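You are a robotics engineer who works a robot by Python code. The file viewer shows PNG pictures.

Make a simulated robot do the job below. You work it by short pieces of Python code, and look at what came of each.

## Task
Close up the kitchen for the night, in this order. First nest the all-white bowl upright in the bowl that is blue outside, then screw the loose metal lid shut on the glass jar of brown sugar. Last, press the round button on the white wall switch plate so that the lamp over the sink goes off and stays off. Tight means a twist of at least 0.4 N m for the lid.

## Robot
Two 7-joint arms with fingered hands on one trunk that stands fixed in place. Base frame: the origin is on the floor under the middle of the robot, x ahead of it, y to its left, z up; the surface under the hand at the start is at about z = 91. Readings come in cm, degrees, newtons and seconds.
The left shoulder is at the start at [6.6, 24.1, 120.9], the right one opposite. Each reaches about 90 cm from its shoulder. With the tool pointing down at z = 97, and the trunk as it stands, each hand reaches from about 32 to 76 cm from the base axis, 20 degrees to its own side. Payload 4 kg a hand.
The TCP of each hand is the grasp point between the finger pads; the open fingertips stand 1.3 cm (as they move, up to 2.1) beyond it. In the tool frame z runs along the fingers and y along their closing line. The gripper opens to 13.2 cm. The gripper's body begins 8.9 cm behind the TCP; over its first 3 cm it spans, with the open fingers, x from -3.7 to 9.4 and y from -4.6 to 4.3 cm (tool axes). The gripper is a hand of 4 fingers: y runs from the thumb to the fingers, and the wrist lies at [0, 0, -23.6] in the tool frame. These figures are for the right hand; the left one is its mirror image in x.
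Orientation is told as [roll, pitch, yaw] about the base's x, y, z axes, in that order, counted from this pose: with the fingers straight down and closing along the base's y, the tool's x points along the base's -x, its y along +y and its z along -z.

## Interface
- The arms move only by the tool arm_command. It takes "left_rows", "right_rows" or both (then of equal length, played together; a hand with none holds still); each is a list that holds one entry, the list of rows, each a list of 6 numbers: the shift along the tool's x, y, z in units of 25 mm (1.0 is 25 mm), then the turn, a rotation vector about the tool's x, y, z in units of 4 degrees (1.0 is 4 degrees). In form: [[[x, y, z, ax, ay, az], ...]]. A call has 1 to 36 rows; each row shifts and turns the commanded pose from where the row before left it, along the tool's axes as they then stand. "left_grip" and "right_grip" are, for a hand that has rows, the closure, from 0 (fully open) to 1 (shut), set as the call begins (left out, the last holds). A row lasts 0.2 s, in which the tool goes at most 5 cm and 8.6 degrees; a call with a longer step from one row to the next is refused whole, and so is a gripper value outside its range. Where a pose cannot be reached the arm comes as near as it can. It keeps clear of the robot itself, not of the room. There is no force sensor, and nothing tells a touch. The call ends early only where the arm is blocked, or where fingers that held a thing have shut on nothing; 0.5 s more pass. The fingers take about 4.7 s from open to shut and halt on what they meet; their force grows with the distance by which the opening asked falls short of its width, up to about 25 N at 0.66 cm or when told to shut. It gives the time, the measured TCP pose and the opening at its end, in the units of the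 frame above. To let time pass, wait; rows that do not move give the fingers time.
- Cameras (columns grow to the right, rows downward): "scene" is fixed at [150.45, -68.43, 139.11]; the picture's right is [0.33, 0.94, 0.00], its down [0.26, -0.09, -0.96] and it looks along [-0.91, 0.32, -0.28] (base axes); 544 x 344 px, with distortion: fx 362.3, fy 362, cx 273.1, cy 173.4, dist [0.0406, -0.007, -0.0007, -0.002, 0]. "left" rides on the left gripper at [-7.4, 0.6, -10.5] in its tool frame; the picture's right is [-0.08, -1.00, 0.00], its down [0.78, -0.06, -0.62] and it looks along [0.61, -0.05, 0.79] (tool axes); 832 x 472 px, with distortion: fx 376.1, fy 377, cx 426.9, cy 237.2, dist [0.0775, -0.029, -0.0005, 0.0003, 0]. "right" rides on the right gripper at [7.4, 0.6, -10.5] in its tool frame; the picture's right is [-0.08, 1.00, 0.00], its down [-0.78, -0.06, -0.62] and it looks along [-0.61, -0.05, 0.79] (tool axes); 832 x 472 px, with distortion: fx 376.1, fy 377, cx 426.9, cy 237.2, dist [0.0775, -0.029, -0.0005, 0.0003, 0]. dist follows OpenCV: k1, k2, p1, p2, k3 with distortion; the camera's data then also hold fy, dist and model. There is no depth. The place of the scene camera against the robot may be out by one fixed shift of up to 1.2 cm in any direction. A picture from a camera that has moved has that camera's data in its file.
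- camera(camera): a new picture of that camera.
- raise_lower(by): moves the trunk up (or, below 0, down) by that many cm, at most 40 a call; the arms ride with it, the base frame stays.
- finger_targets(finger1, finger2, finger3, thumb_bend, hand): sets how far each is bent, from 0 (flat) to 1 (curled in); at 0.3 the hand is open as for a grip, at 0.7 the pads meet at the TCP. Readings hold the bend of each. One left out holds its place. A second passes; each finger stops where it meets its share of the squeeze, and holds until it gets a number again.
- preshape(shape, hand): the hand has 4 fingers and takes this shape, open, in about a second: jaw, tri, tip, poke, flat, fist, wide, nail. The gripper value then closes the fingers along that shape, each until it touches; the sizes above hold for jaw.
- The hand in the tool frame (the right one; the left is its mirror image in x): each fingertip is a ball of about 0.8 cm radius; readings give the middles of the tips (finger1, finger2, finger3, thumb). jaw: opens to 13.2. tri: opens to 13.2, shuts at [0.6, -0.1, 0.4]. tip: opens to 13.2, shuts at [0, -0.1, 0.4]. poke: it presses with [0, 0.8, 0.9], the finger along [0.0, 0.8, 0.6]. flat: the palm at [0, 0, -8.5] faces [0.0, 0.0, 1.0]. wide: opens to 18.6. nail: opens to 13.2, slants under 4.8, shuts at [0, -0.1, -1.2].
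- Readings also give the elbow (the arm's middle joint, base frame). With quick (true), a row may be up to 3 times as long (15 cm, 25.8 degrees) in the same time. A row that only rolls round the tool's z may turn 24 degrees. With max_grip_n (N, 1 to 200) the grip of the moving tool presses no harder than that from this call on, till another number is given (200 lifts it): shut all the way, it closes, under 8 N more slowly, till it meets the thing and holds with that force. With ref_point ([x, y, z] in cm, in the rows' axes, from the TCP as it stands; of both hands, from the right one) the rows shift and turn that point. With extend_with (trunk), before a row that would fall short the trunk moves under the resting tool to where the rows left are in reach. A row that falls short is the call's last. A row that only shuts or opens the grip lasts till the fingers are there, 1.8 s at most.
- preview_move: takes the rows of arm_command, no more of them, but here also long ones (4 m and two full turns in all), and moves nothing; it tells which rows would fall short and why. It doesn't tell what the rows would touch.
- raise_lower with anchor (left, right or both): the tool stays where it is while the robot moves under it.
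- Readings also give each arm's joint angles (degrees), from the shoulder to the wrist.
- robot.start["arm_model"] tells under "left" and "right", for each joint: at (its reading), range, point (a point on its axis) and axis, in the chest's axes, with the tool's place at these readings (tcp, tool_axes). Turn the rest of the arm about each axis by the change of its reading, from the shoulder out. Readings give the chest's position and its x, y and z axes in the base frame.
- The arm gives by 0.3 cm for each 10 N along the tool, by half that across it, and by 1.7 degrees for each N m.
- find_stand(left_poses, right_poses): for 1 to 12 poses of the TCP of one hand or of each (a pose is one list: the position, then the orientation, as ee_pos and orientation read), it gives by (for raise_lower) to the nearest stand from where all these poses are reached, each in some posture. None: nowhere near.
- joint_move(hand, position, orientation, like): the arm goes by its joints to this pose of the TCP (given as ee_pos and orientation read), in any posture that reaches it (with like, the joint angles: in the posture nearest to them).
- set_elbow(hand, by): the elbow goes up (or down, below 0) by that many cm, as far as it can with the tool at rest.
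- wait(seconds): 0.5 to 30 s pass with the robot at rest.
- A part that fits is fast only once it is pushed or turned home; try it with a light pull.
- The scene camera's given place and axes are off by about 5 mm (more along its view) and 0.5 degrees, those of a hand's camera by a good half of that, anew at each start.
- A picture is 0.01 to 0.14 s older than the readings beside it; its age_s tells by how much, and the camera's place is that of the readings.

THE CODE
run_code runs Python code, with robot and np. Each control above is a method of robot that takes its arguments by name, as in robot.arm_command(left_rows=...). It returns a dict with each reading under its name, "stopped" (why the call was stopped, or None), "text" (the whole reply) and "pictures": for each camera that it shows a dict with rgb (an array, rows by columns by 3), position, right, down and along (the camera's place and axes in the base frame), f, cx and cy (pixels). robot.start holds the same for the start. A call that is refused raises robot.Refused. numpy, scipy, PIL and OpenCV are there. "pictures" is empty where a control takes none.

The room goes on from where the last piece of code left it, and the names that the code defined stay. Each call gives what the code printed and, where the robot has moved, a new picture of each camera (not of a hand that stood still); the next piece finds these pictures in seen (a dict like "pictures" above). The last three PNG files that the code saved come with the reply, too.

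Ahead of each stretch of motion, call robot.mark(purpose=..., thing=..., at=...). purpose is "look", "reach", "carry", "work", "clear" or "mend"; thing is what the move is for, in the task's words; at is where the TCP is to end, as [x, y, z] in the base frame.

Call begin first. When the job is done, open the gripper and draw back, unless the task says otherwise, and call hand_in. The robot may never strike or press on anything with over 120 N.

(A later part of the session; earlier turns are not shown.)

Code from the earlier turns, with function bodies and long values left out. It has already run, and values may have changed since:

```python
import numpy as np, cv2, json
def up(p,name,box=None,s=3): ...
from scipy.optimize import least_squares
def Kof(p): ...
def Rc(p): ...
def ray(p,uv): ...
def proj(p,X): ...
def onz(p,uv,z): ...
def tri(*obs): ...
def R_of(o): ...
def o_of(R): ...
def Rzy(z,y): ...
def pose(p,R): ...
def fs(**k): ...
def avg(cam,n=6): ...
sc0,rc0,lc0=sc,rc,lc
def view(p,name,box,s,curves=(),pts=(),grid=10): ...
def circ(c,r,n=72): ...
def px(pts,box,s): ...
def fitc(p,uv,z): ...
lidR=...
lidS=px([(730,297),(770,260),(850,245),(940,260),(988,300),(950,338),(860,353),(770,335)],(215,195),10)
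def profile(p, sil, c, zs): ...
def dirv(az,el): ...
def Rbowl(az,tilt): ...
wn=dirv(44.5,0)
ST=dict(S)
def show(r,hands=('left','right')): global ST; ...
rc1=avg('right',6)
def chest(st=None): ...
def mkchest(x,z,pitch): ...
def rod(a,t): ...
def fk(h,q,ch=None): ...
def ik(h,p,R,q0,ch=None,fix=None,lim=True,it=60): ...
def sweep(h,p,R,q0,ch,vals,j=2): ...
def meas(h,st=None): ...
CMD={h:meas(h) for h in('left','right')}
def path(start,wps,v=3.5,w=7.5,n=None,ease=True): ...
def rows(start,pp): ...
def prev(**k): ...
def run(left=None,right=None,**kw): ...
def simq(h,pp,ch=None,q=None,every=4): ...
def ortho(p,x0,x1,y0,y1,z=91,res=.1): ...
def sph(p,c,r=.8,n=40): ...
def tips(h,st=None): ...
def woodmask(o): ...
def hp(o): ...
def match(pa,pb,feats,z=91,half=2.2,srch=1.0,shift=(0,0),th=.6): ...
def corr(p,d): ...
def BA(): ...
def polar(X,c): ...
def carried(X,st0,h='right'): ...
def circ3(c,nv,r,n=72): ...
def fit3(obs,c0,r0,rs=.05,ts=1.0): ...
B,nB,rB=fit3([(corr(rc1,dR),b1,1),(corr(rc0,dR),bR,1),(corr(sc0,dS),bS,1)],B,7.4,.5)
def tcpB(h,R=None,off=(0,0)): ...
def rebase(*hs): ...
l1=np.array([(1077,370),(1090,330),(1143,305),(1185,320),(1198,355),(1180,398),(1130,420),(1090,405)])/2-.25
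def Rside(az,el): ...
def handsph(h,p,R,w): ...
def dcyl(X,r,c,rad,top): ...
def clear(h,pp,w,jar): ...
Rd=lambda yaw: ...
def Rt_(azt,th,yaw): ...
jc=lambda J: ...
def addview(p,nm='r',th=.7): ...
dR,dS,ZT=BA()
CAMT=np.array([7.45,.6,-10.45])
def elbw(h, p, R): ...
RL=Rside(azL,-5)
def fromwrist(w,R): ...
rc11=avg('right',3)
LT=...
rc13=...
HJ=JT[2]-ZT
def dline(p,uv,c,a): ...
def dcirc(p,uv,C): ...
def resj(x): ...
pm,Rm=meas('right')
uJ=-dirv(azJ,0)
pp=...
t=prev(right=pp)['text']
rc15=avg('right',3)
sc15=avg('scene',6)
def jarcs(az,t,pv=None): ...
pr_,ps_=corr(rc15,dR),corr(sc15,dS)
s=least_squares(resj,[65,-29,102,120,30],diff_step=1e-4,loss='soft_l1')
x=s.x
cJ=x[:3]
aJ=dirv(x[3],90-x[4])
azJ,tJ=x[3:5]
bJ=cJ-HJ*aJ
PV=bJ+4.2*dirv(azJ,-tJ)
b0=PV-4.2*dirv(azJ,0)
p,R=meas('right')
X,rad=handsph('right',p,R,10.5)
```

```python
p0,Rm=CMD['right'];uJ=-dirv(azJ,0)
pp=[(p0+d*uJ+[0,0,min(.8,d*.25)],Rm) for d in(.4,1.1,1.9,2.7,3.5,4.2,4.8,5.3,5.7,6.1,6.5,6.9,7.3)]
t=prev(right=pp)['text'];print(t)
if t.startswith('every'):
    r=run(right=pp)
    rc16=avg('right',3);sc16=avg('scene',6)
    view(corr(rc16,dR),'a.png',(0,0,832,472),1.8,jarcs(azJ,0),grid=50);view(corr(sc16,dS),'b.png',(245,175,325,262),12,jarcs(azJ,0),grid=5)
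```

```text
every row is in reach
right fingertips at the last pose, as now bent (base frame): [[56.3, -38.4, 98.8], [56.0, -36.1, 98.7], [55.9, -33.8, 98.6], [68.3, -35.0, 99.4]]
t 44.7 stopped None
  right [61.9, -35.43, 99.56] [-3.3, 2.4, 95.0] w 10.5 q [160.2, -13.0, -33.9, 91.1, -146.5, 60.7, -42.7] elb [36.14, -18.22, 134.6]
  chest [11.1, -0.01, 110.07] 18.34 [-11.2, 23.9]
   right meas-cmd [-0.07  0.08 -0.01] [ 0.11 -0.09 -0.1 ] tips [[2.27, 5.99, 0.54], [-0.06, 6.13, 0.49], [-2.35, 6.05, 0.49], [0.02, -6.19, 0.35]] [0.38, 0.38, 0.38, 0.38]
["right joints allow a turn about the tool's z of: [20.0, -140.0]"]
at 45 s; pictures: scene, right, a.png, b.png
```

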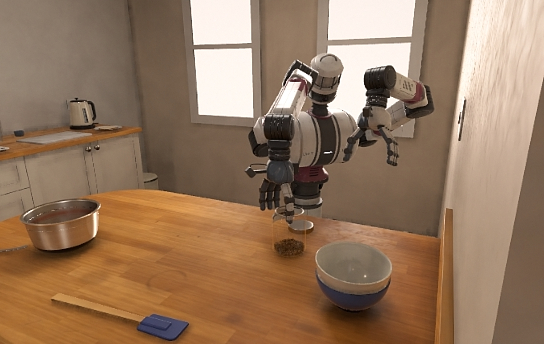

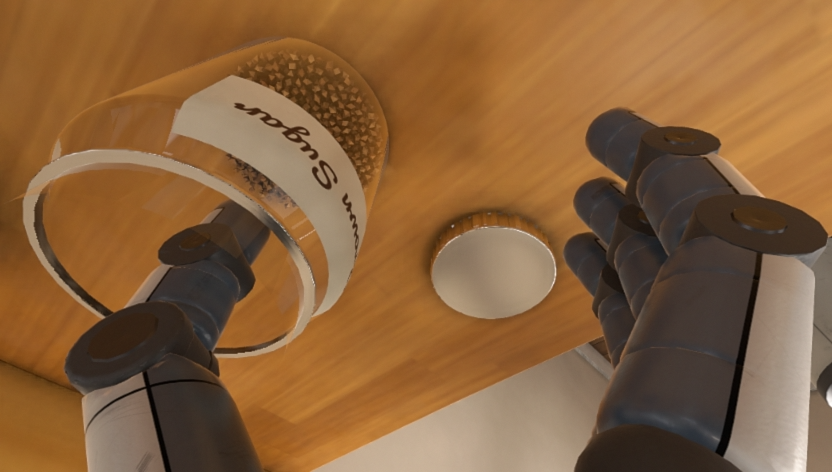

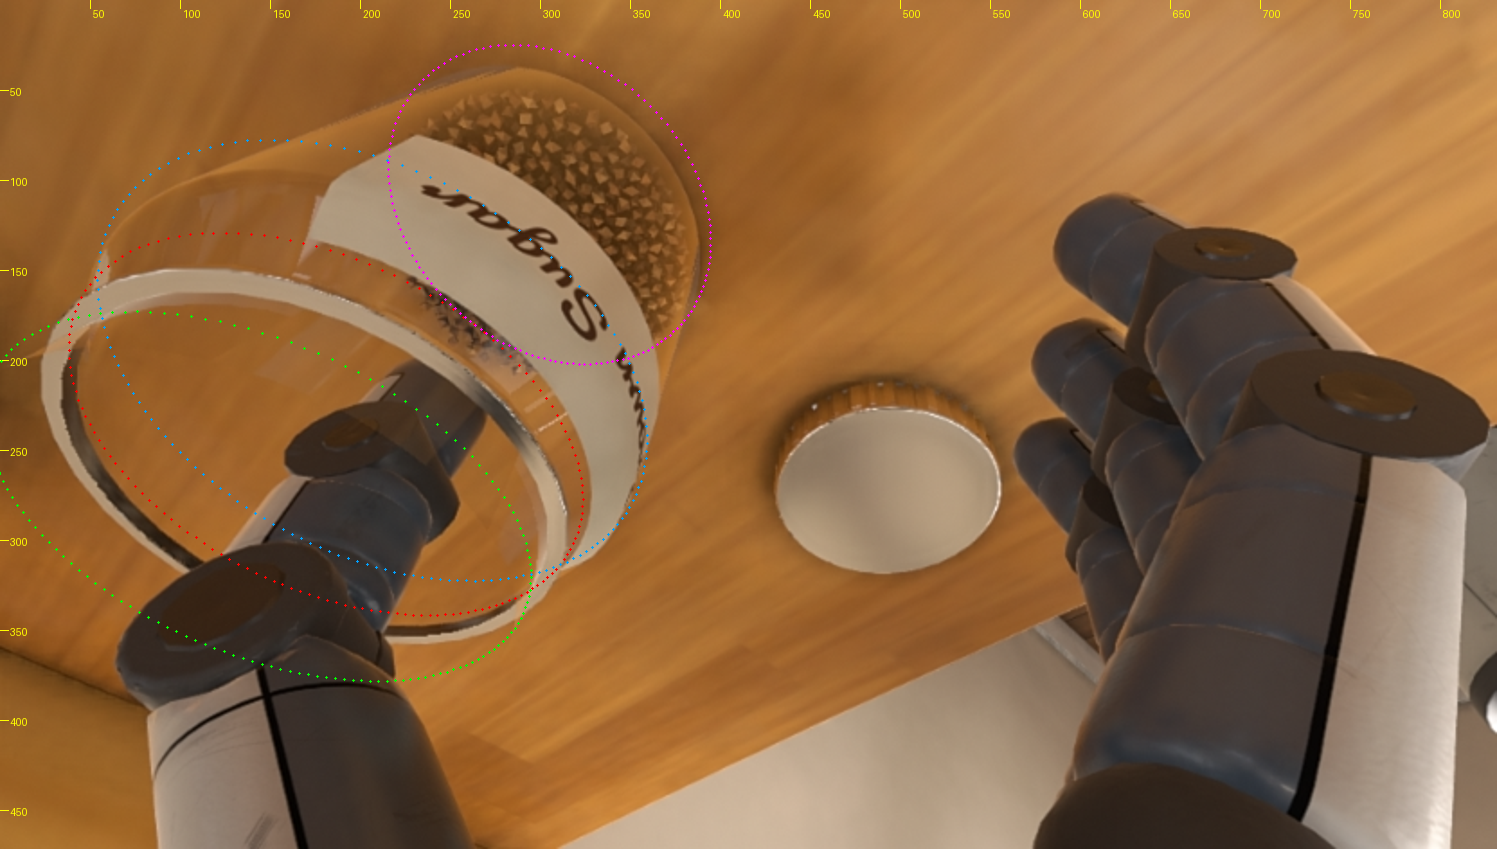

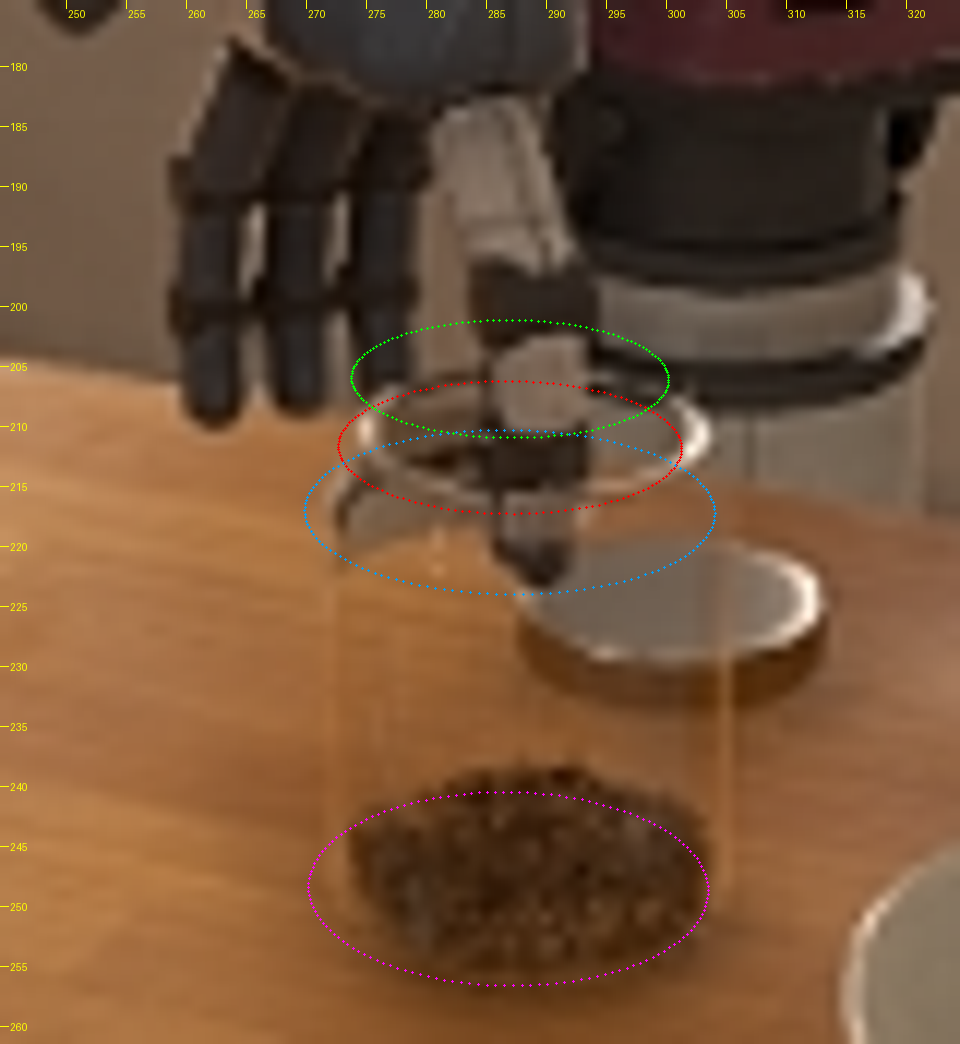

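```python
j16=px([(42,385),(60,320),(110,283),(190,268),(290,281),(390,318),(480,380),(545,460),(567,530),(548,595),(490,635),(420,644),(170,565),(100,505),(58,445)],(0,0),1.8)
for z in(102.1,102.3,102.5):print(fitc(corr(rc16,dR),j16,z))
s16=px([(358,430),(390,388),(500,372),(670,388),(711,432),(680,472),(600,495),(430,485)],(245,175),12)
JT,nJ,_=fit3([(corr(rc16,dR),j16,2),(corr(sc16,dS),s16,1.5)],[68.5,-35,102.3],3.89,.03)
SP=JT[:2].copy()
l13=px([(654,295),(675,225),(735,165),(820,141),(905,158),(975,215),(1012,290),(1014,350),(985,420),(920,467),(845,480),(765,462),(700,418),(665,360)],(0,0),2)
l16=px([(777,485),(795,440),(840,413),(890,406),(945,418),(988,452),(1001,490),(985,535),(940,565),(885,573),(830,560),(790,526)],(0,0),1.8)
LT,nL,rL=fit3([(corr(rc13,dR),l13,2),(corr(rc16,dR),l16,2),(corr(rc1,dR),l1,1),(corr(rc0,dR),lidR,1),(corr(sc0,dS),lidS,1.5),(corr(rc11,dR),px([(1262,0),(1300,35),(1370,54),(1450,42),(1530,2)],(0,0),2),2)],LT,3.8,.5,.01)
for z in(92.5,92.7,92.9):print(fitc(corr(rc13,dR),l13,z),fitc(corr(rc16,dR),l16,z))
def clear(h,pp,w,jar):
    ws=np.broadcast_to(w,len(pp));o=[]
    for (p,R),w_ in zip(pp,ws):
        X,r=handsph(h,p,R,w_);o.append([min(dcyl(X,r,jar,4.5,102.3),dcyl(X,r,jar,3.6,104.1)),dcyl(X,r,B,7.7,101),(X[:,2]-r).min()-91.1,61-(X@wn+r).max()])
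    o=np.array(o);print('clear jar,bowl,table,wall',o.min(0),o.argmin(0));return o
p0,Rm=CMD['right']
pu=[(p0+[.3*min(1,h/3),0,h],Rm) for h in(.8,2.6,4.6,6.3,7.4)]
pl_=path(pu[-1],[([61.5,-34.4,108],Rd(95)),([58.2,-29.8,107.5],Rt_(143,6,95)),([56.9,-26.8,104],Rt_(143,8,95)),(np.r_[LT[:2],99.5],Rt_(143,4,95)),(np.r_[LT[:2],95],Rd(95))],v=2.2,w=8,ease=False)
print(len(pl_),prev(right=pu+pl_+[(np.r_[LT[:2],z],Rd(95)) for z in(94,92.3)])['text'])
o=clear('right',pu[-1:]+pl_,10.6,SP);print(o[:,0])
```

```text
[ 68.85 -34.86 102.1    3.96   0.02]
[ 68.66 -35.05 102.3    3.86   0.02]
[ 68.47 -35.24 102.5    3.77   0.02]
c [ 68.65 -35.06 102.32] tilt 0.4 toward az -13 r 3.87 rms 0.33
c [ 57.71 -26.94  92.56] tilt 0.3 toward az -64 r 3.77 rms 0.76
[ 57.73 -26.88  92.5    3.81   0.04] [ 57.82 -26.92  92.5    3.83   0.1 ]
[ 57.71 -26.98  92.7    3.76   0.04] [ 57.86 -27.1   92.7    3.78   0.1 ]
[ 57.69 -27.07  92.9    3.71   0.04] [ 57.9  -27.28  92.9    3.74   0.1 ]
10 every row is in reach
right fingertips at the last pose, as now bent (base frame): [[52.0, -29.7, 91.7], [51.7, -27.4, 91.7], [51.6, -25.1, 91.7], [64.0, -26.4, 91.9]]
clear jar,bowl,table,wall [ 1.92 18.04  2.55 32.52] [ 0  0 10  8]
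[1.92 2.56 2.31 2.97 4.12 4.92 4.82 4.18 4.03 4.07 4.11]
at 45 s; pictures: scene
```

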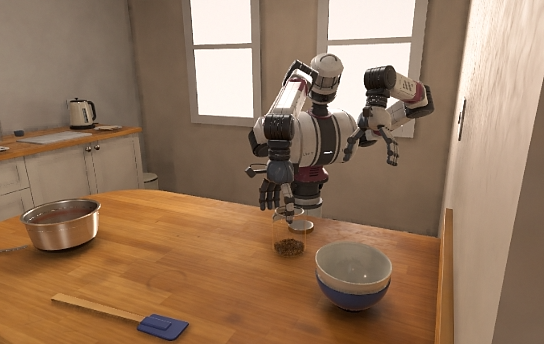

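```python
robot.mark(purpose='mend',thing='glass jar of brown sugar',at=[float(x) for x in pu[-1][0].round(1)])
r=run(right=pu)
rc17=avg('right',3);sc17=avg('scene',6)
jc=lambda J:[circ([J[0],J[1],102.3],3.87),circ([J[0],J[1],103.9],3.45),circ([J[0],J[1],92.0],4.5)]
view(corr(rc17,dR),'a.png',(150,0,550,330),3,jc(SP),grid=50);view(corr(sc17,dS),'b.png',(245,165,325,262),10,jc(SP),grid=5)
```

```text
t 46.1 stopped None
  right [62.09, -35.47, 107.0] [-3.3, 2.4, 95.0] w 10.5 q [162.3, -15.2, -39.8, 83.8, -145.9, 72.8, -42.3] elb [34.72, -17.03, 135.33]
  chest [11.23, -0.01, 110.14] 18.23 [-11.2, 23.9]
   right meas-cmd [-0.18  0.04  0.03] [ 0.11 -0.09 -0.1 ] tips [[2.27, 5.99, 0.54], [-0.06, 6.13, 0.49], [-2.35, 6.05, 0.49], [0.02, -6.19, 0.35]] [0.38, 0.38, 0.38, 0.38]
["right joints allow a turn about the tool's z of: [10.0, -140.0]"]
at 46 s; pictures: scene, right, a.png, b.png
```

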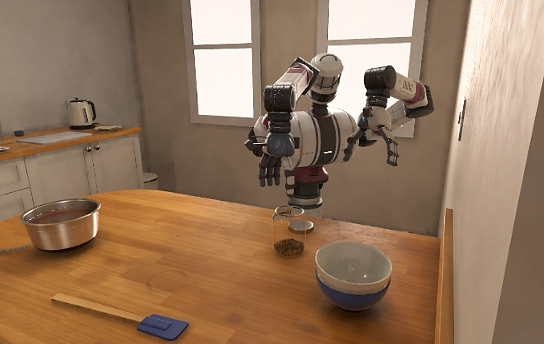

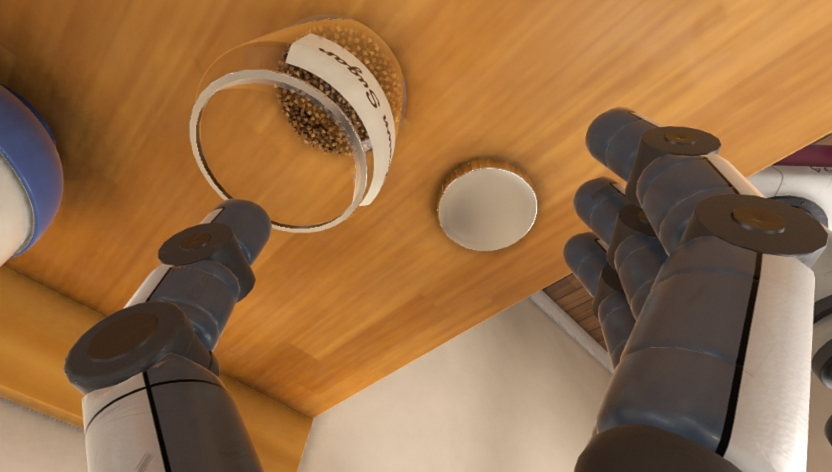

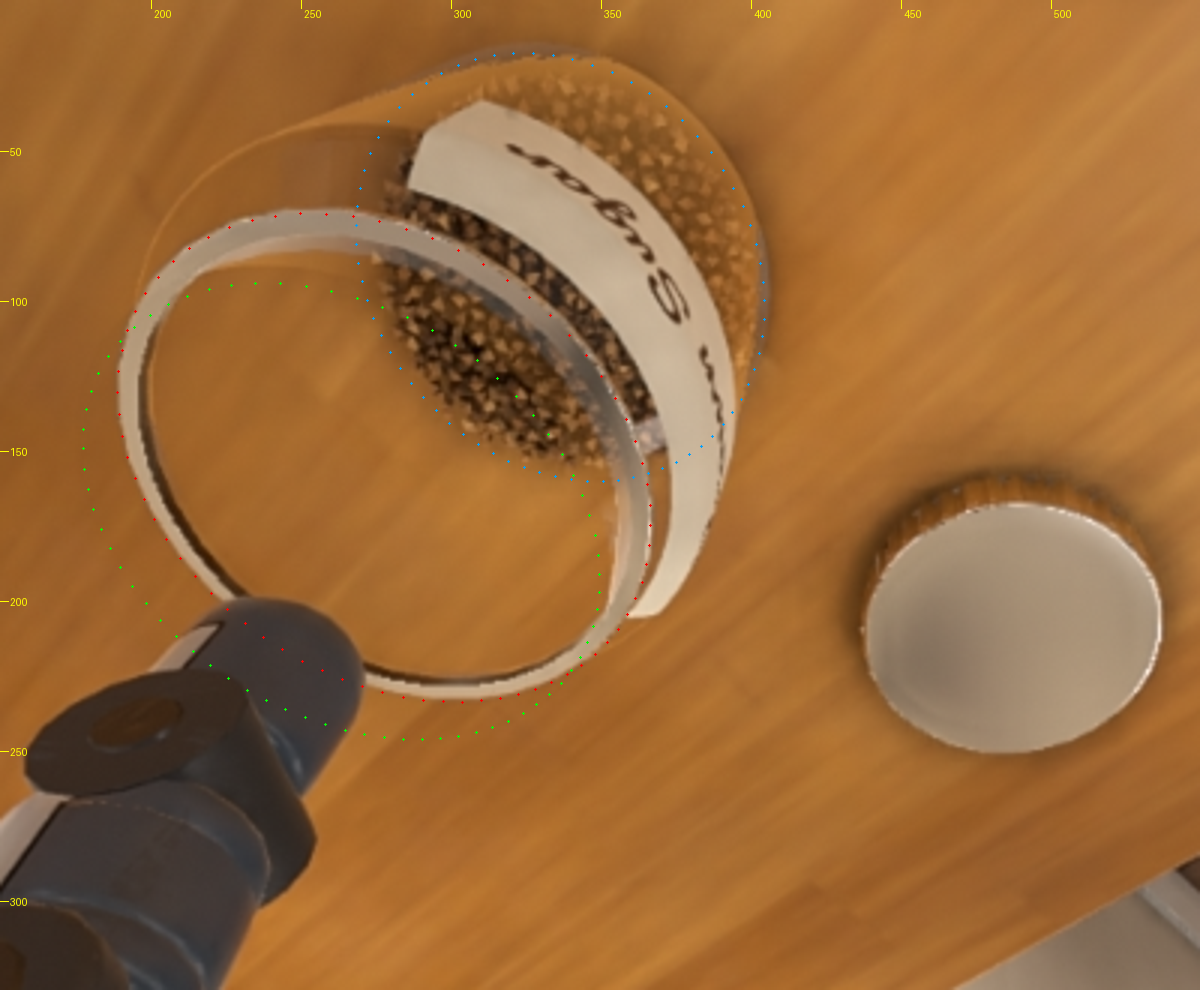

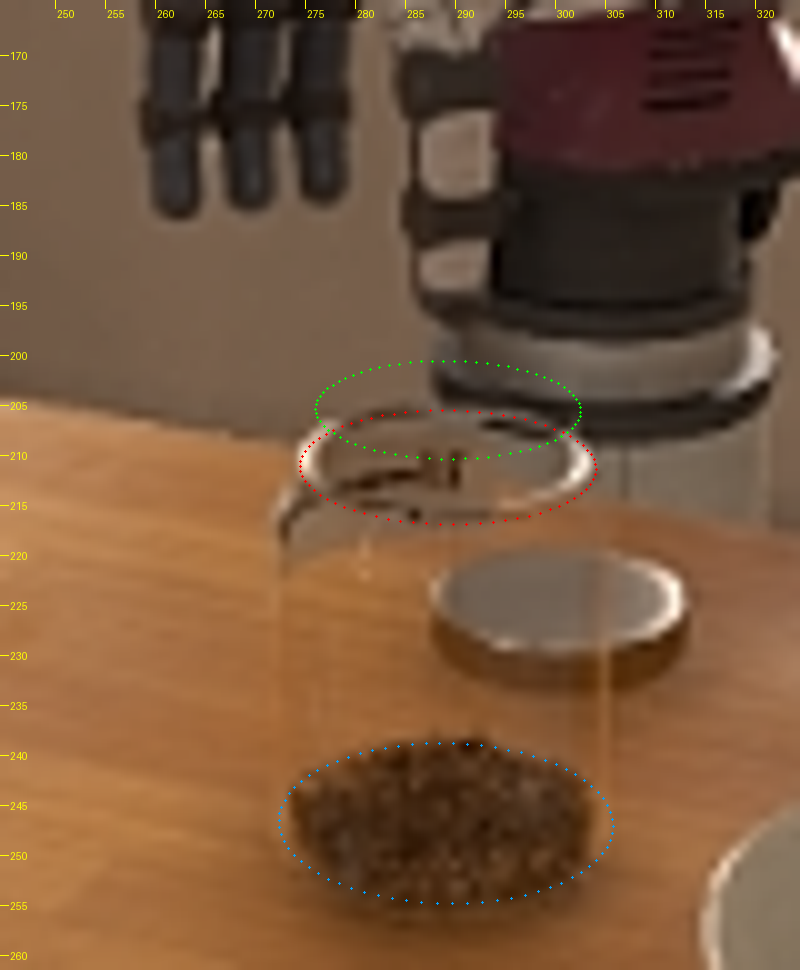

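```python
robot.mark(purpose='reach',thing='metal lid',at=[57.7,-27.0,92.5])
pl2=pl_+[(np.r_[LT[:2],94.2],Rd(95))]
r=run(right=pl2,right_grip=0.25)
rc18=avg('right',4);sc18=avg('scene',6);lc18=avg('left',3);ST18=dict(ST)
view(corr(rc18,dR),'a.png',(0,0,832,472),2,[circ(LT,rL),circ([LT[0],LT[1],ZT],3.9)],grid=50);view(corr(sc18,dS),'b.png',(255,175,335,262),11,jc(SP)+[circ(LT,rL)],grid=5)
```

```text
t 48.8 stopped None
  right [57.89, -26.96, 94.06] [0.2, -0.2, 94.7] w 9.7 q [164.2, -16.3, -20.0, 103.5, -148.4, 51.9, -34.1] elb [33.91, -15.67, 135.34]
  chest [11.14, -0.02, 109.97] 18.36 [-11.2, 23.9]
   right meas-cmd [ 0.18 -0.02 -0.14] [ 0.18  0.22 -0.3 ] tips [[2.28, 5.81, 0.51], [-0.05, 5.72, 0.53], [-2.32, 5.84, 0.47], [0.09, -5.91, 0.32]] [0.4, 0.4, 0.4, 0.41]
["right joints allow a turn about the tool's z of: [0.0, -150.0]"]
at 49 s; pictures: scene, right, a.png, b.png
```

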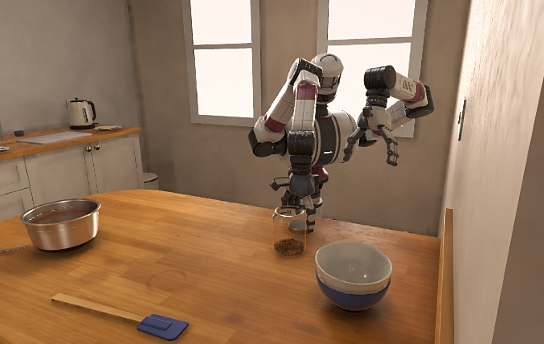

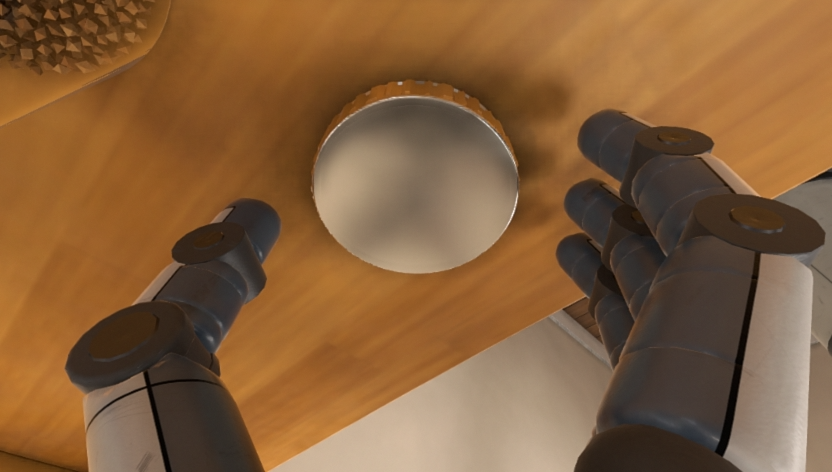

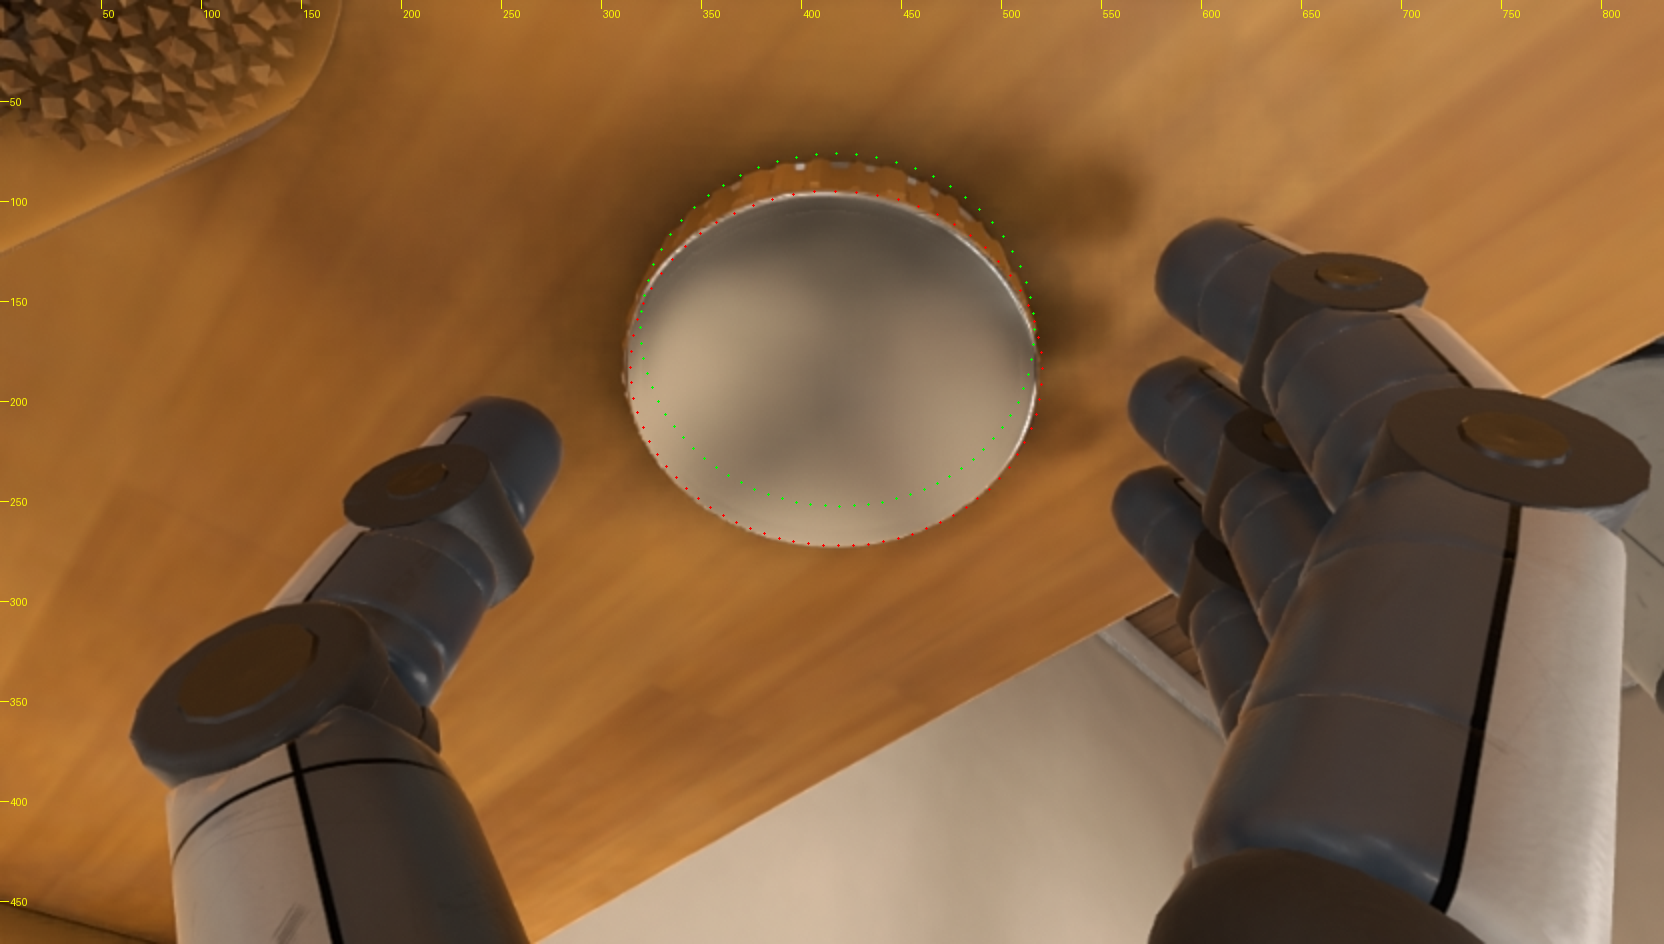

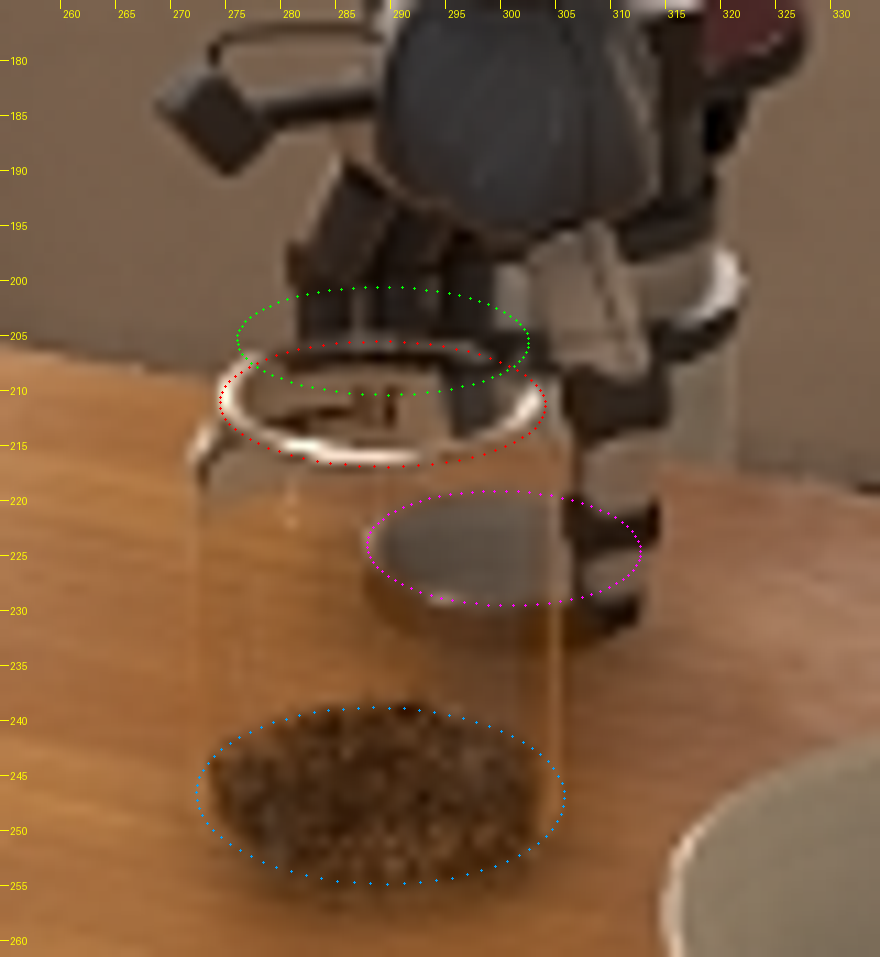

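```python
l18=px([(627,365),(650,285),(720,220),(820,191),(920,210),(995,270),(1035,355),(1030,425),(990,490),(920,535),(835,547),(745,527),(680,480),(640,425)],(0,0),2)
for z in(92.4,92.56,92.7):print(fitc(corr(rc18,dR),l18,z))
print('cam-derived tcp',rc18['position']-meas('right')[1]@CAMT)
p0,R=CMD['right'];G2=p0+[-.15,0,-1.64]
r=run(right=[(p0+(G2-p0)*f,R) for f in(.4,.75,.93,1)])
rc19=avg('right',3);print('cam-derived tcp',rc19['position']-meas('right')[1]@CAMT)
r=run(right=[CMD['right']],right_grip=1.0)
rc20=avg('right',4);sc20=avg('scene',6);ST20=dict(ST);print('cam-derived tcp',rc20['position']-meas('right')[1]@CAMT)
view(corr(rc20,dR),'a.png',(0,0,832,472),2,[circ(LT,rL),circ([LT[0],LT[1],ZT],3.9)],grid=50);view(corr(sc20,dS),'b.png',(270,195,335,250),15,[circ(LT,rL)],grid=5)
```

```text
[ 57.76 -26.8   92.4    3.82   0.05]
[ 57.75 -26.9   92.56   3.77   0.05]
[ 57.75 -26.99  92.7    3.72   0.05]
cam-derived tcp [ 57.65 -26.93  94.07]
t 50.0 stopped None
  right [57.67, -26.97, 92.33] [0.3, -0.2, 94.7] w 9.7 q [162.8, -16.2, -19.4, 104.5, -147.5, 49.5, -34.8] elb [35.18, -15.57, 134.85]
  chest [11.15, -0.03, 109.97] 18.37 [-11.2, 23.9]
   right meas-cmd [ 0.11 -0.03 -0.23] [ 0.17  0.32 -0.3 ] tips [[2.28, 5.81, 0.51], [-0.05, 5.72, 0.53], [-2.32, 5.84, 0.47], [0.09, -5.91, 0.32]] [0.4, 0.4, 0.4, 0.41]
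["right joints allow a turn about the tool's z of: [0.0, -150.0]"]
cam-derived tcp [ 57.45 -26.91  92.42]
t 52.9 stopped None
  right [57.64, -26.97, 92.38] [0.3, -0.2, 94.7] w 6.4 q [162.9, -16.2, -19.5, 104.5, -147.5, 49.6, -34.8] elb [34.65, -15.57, 134.96]
  chest [11.14, -0.03, 109.97] 18.37 [-11.2, 23.9]
   right meas-cmd [ 0.08 -0.03 -0.18] [ 0.17  0.32 -0.3 ] tips [[2.27, 3.25, 0.6], [-0.05, 4.0, 0.44], [-2.33, 3.26, 0.58], [-0.04, -4.73, 0.32]] [0.55, 0.51, 0.55, 0.49]
["right joints allow a turn about the tool's z of: [0.0, -150.0]"]
cam-derived tcp [ 57.43 -26.91  92.47]
at 53 s; pictures: scene, right, a.png, b.png
```

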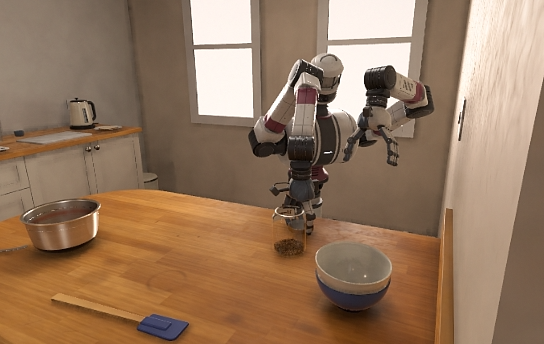

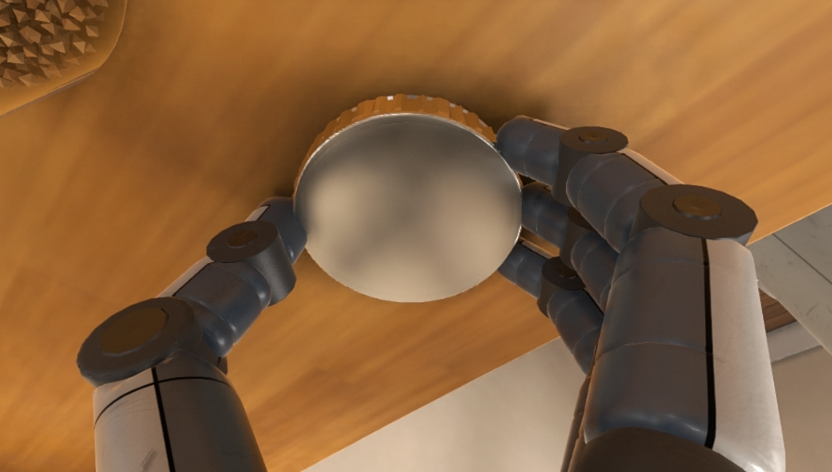

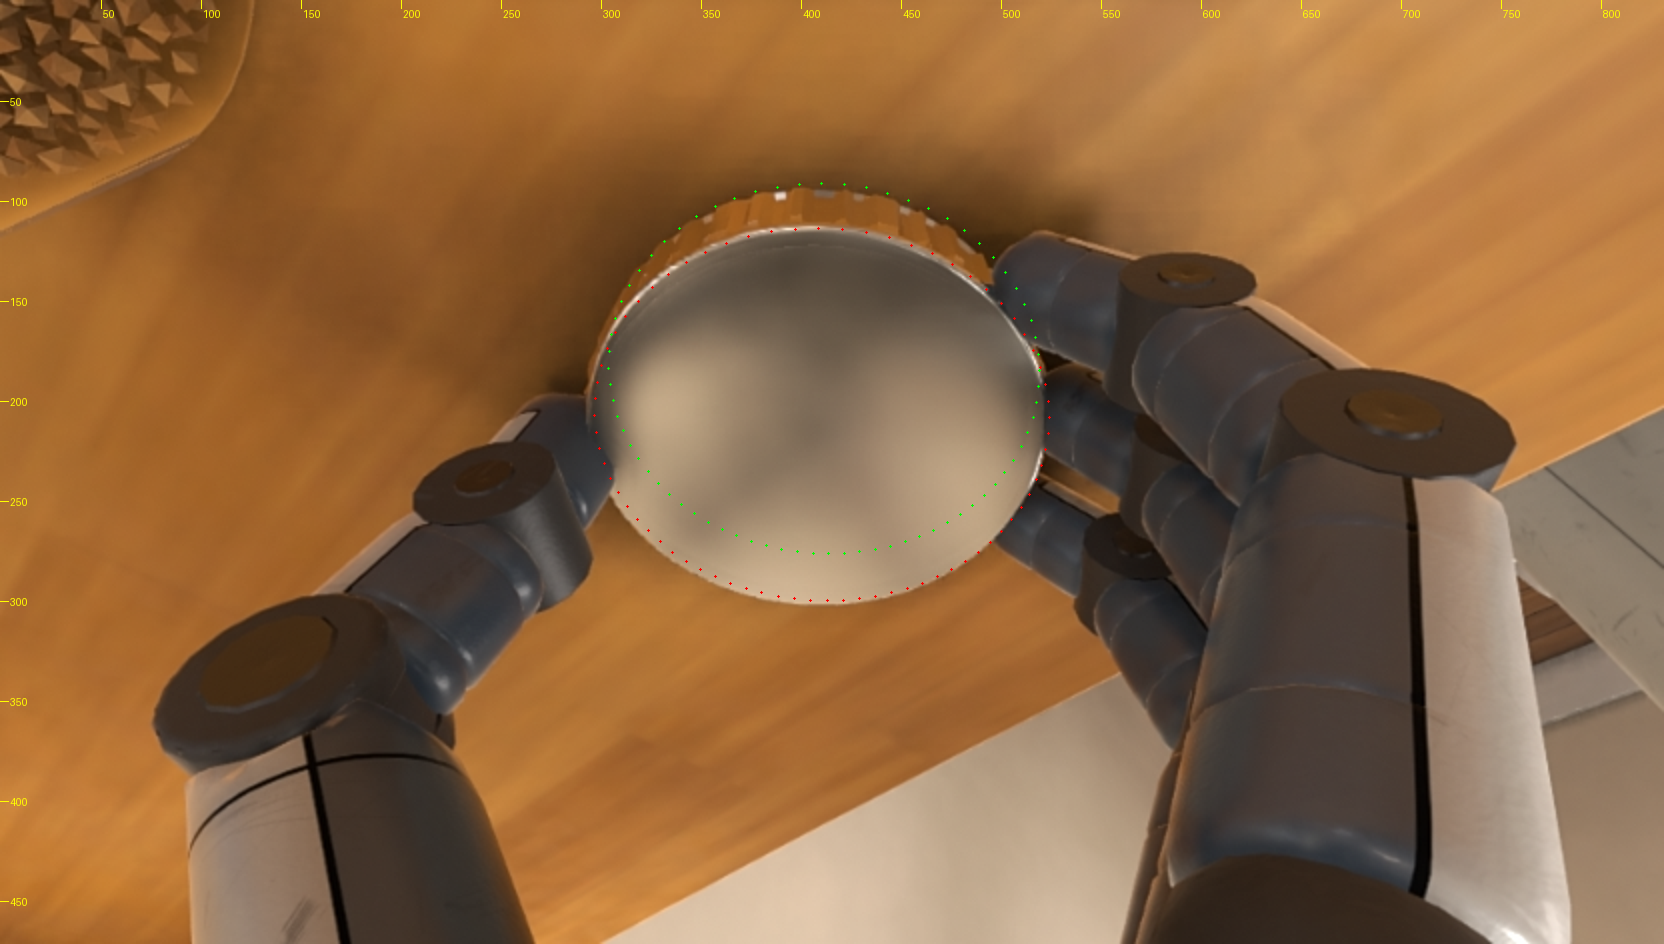

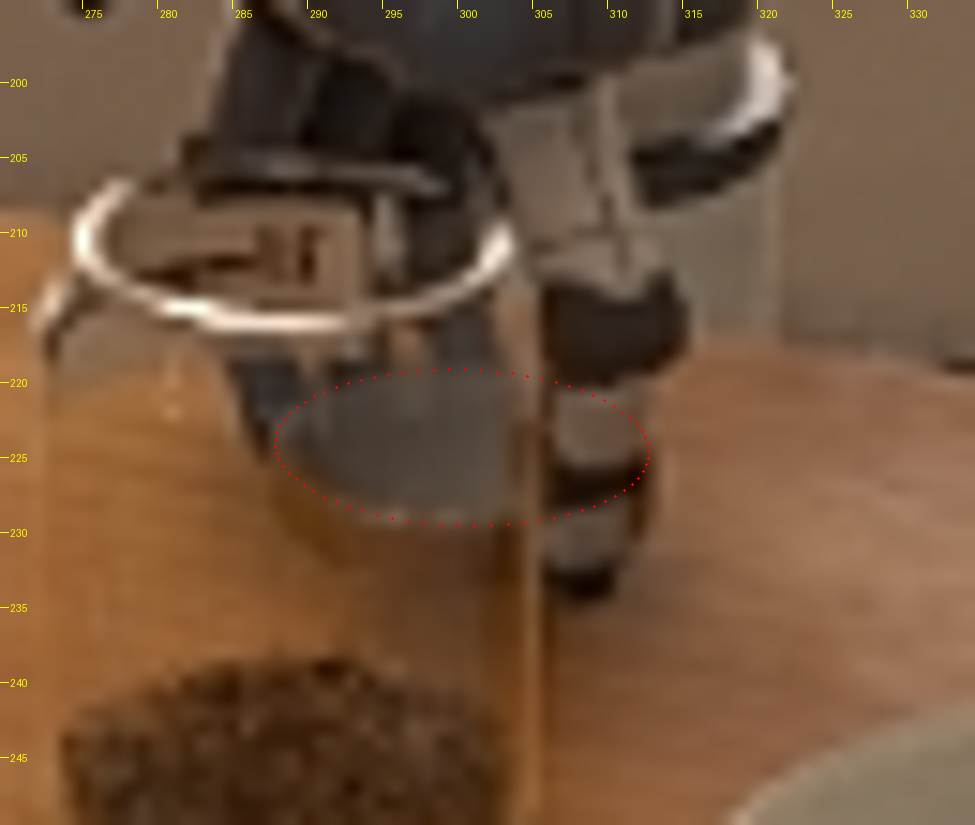

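```python
def cmdcheck(h):
    r=robot.preview_move(**{h+'_rows':[[[0,0,0,0,0,0]]]});T=np.array([v for k,v in r.items() if 'fingertips at the last' in k][0])
    p,R=CMD[h];print(h,'true cmd - tracked',(T-(p+np.array(ST[h+'_fingertips'])@R.T)).mean(0))
cmdcheck('left');cmdcheck('right')
p0,R=CMD['right'];Y0=215
lidT=np.array([-.03,-.35,0])
HV=np.r_[SP,108.2]-Rd(Y0)@lidT
rr=[(p0+[0,0,h],R) for h in(.6,2)]
rr+=path(rr[-1],[(np.r_[LT[:2],99.5],Rt_(143,4,108)),([57.7,-27,104.5],Rt_(143,8,128)),([61,-29.5,108.3],Rt_(143,6,155)),([66,-33,108.8],Rt_(143,1.5,190)),(HV,Rd(Y0))],v=2.5,w=8.2,ease=False)
GL=np.r_[SP,96.2]-RL@np.array([0,-.1,.3]);PG=GL-6.5*RL[:,2]
nl=14
l2=path(CMD['left'],[fromwrist([58,-4.5,119],Rt_(-58,48,-60)),fromwrist([56.3,-7,105],Rt_(-65,72,-65)),(PG,RL)],n=nl)
k=9;ll=[CMD['left']]*k+l2;rr2=rr+[rr[-1]]*(len(ll)-len(rr))
print(len(rr),len(ll));print(prev(right=rr2+[rr[-1]]*2,left=ll+[(GL-3*RL[:,2],RL),(GL,RL)])['text'])
print([round(float(elbw('left',*x)),1) for x in l2]);o=clear('left',l2,11.8,SP);print(o[:,2]);o=clear('right',rr,7,SP);print(o[:,0])
for h,pp in(('left',ll),('right',rr)):
    a=np.array(rows(CMD[h],pp));print(np.linalg.norm(a[:,:3],axis=1).max()*2.5,np.linalg.norm(a[:,3:],axis=1).max()*4)
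print([round(float(dcyl(circ3(p+R@[0,-.35,1.4],R[:,2]+1e-6,3.9),0,SP,3.6,104.1)),1) for p,R in rr])
def handgap(a,b,wa,wb):
    X,r=handsph('left',*a,wa);Y,s=handsph('right',*b,wb);return (np.linalg.norm(X[:,None]-Y,axis=2)-r[:,None]-s).min()
print([round(float(handgap(a,b,11.8,7)),1) for a,b in zip(ll,rr2)])
print([round(float(handgap((GL,RL),(np.r_[SP,103.7],Rd(y)),8.3,9)),1) for y in range(0,360,20)])
```

```text
left true cmd - tracked [-0.09 -0.09 -0.04]
right true cmd - tracked [ 0.06 -0.02 -0.03]
18 23
every row is in reach
left fingertips at the last pose, as now bent (base frame): [[74.8, -32.7, 98.4], [74.7, -32.5, 96.1], [74.6, -32.3, 93.8], [62.4, -38.1, 96.1]]
right fingertips at the last pose, as now bent (base frame): [[72.7, -36.7, 107.6], [71.2, -38.6, 107.6], [69.0, -39.4, 107.6], [66.3, -31.5, 107.8]]
[52.2, 52.7, 53.2, 53.6, 53.8, 54.0, 54.2, 54.2, 53.9, 53.6, 53.3, 52.9, 52.5, 52.3]
clear jar,bowl,table,wall [ 3.77 13.78  2.46 13.44] [13 13 13  0]
[19.03 17.11 15.26 13.51 11.85 10.27  8.75  7.16  5.65  4.38  3.49  2.95  2.59  2.46]
clear jar,bowl,table,wall [ 2.84 14.62  0.71 26.94] [17 17  0 17]
[4.37 4.69 4.98 5.48 6.26 7.23 8.12 7.18 5.94 4.55 3.48 2.96 3.04 3.16 3.23 3.17 3.01 2.84]
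2.789597711767886 5.467277973671575
2.4809546039528816 7.749919955346907
[6.0, 6.0, 6.0, 6.0, 6.1, 6.2, 6.2, 5.4, 4.3, 3.4, 2.9, 2.8, 3.0, 3.1, 3.2, 3.1, 3.0, 2.7]
[9.7, 10.0, 10.7, 10.3, 10.2, 10.4, 10.6, 10.9, 11.4, 10.8, 9.1, 8.0, 7.5, 7.3, 7.3, 7.6, 8.2, 9.0, 8.5, 8.4, 8.8, 9.4, 9.8]
[1.7, 2.1, 1.7, 2.1, 3.7, 3.2, 2.8, 2.7, 2.5, 2.3, 1.5, 2.1, 3.7, 3.1, 2.7, 2.6, 2.4, 2.3]
at 53 s; pictures: scene
```

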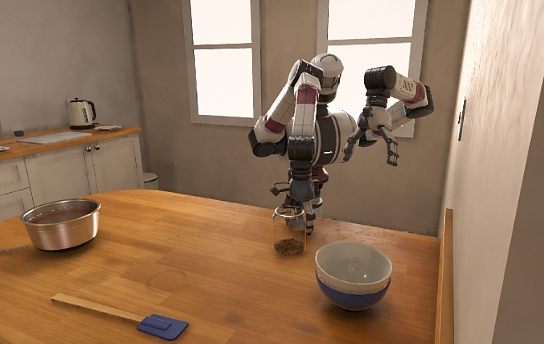

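```python
robot.mark(purpose='carry',thing='metal lid',at=[float(SP[0].round(1)),float(SP[1].round(1)),104.5])
r=run(right=rr2,left=ll)
rc21=avg('right',4);sc21=avg('scene',6);lc21=avg('left',4);ST21=dict(ST)
view(corr(rc21,dR),'a.png',(0,0,832,472),1.8,jc(SP),grid=50);view(corr(sc21,dS),'b.png',(250,150,400,270),8,jc(SP));view(lc21,'c.png',(0,0,832,472),1.8,jc(SP),grid=50)
```

```text
t 57.9 stopped None
  left [65.9, -28.87, 96.76] [-1.5, -84.8, -63.4] w 11.81 q [85.7, 1.8, 101.3, 80.4, 23.8, 15.0, -47.8] elb [45.13, 22.3, 96.76]
  right [68.97, -35.36, 108.29] [0.2, -0.1, -145.3] w 6.36 q [151.0, -6.2, -38.8, 55.6, -148.9, 86.7, -151.7] elb [39.93, -22.23, 130.88]
  chest [11.17, 0.01, 110.17] 18.27 [-11.2, 23.9]
   left meas-cmd [ 0.02  0.01 -0.03] [0.12 0.21 0.11] tips [[-2.3, 6.74, 0.52], [0.0, 6.68, 0.55], [2.3, 6.68, 0.51], [-0.06, -6.86, 0.36]] [0.34, 0.34, 0.34, 0.34]
   right meas-cmd [ 0.09 -0.03  0.09] [-0.22 -0.03 -0.3 ] tips [[2.27, 3.25, 0.6], [0.0, 3.87, 0.52], [-2.33, 3.26, 0.58], [-0.04, -4.73, 0.32]] [0.55, 0.51, 0.55, 0.49]
["left joints allow a turn about the tool's z of: [250.0, -120.0]", "right joints allow a turn about the tool's z of: [330.0, -20.0]"]
at 58 s; pictures: scene, right, left, a.png, b.png, c.png
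```

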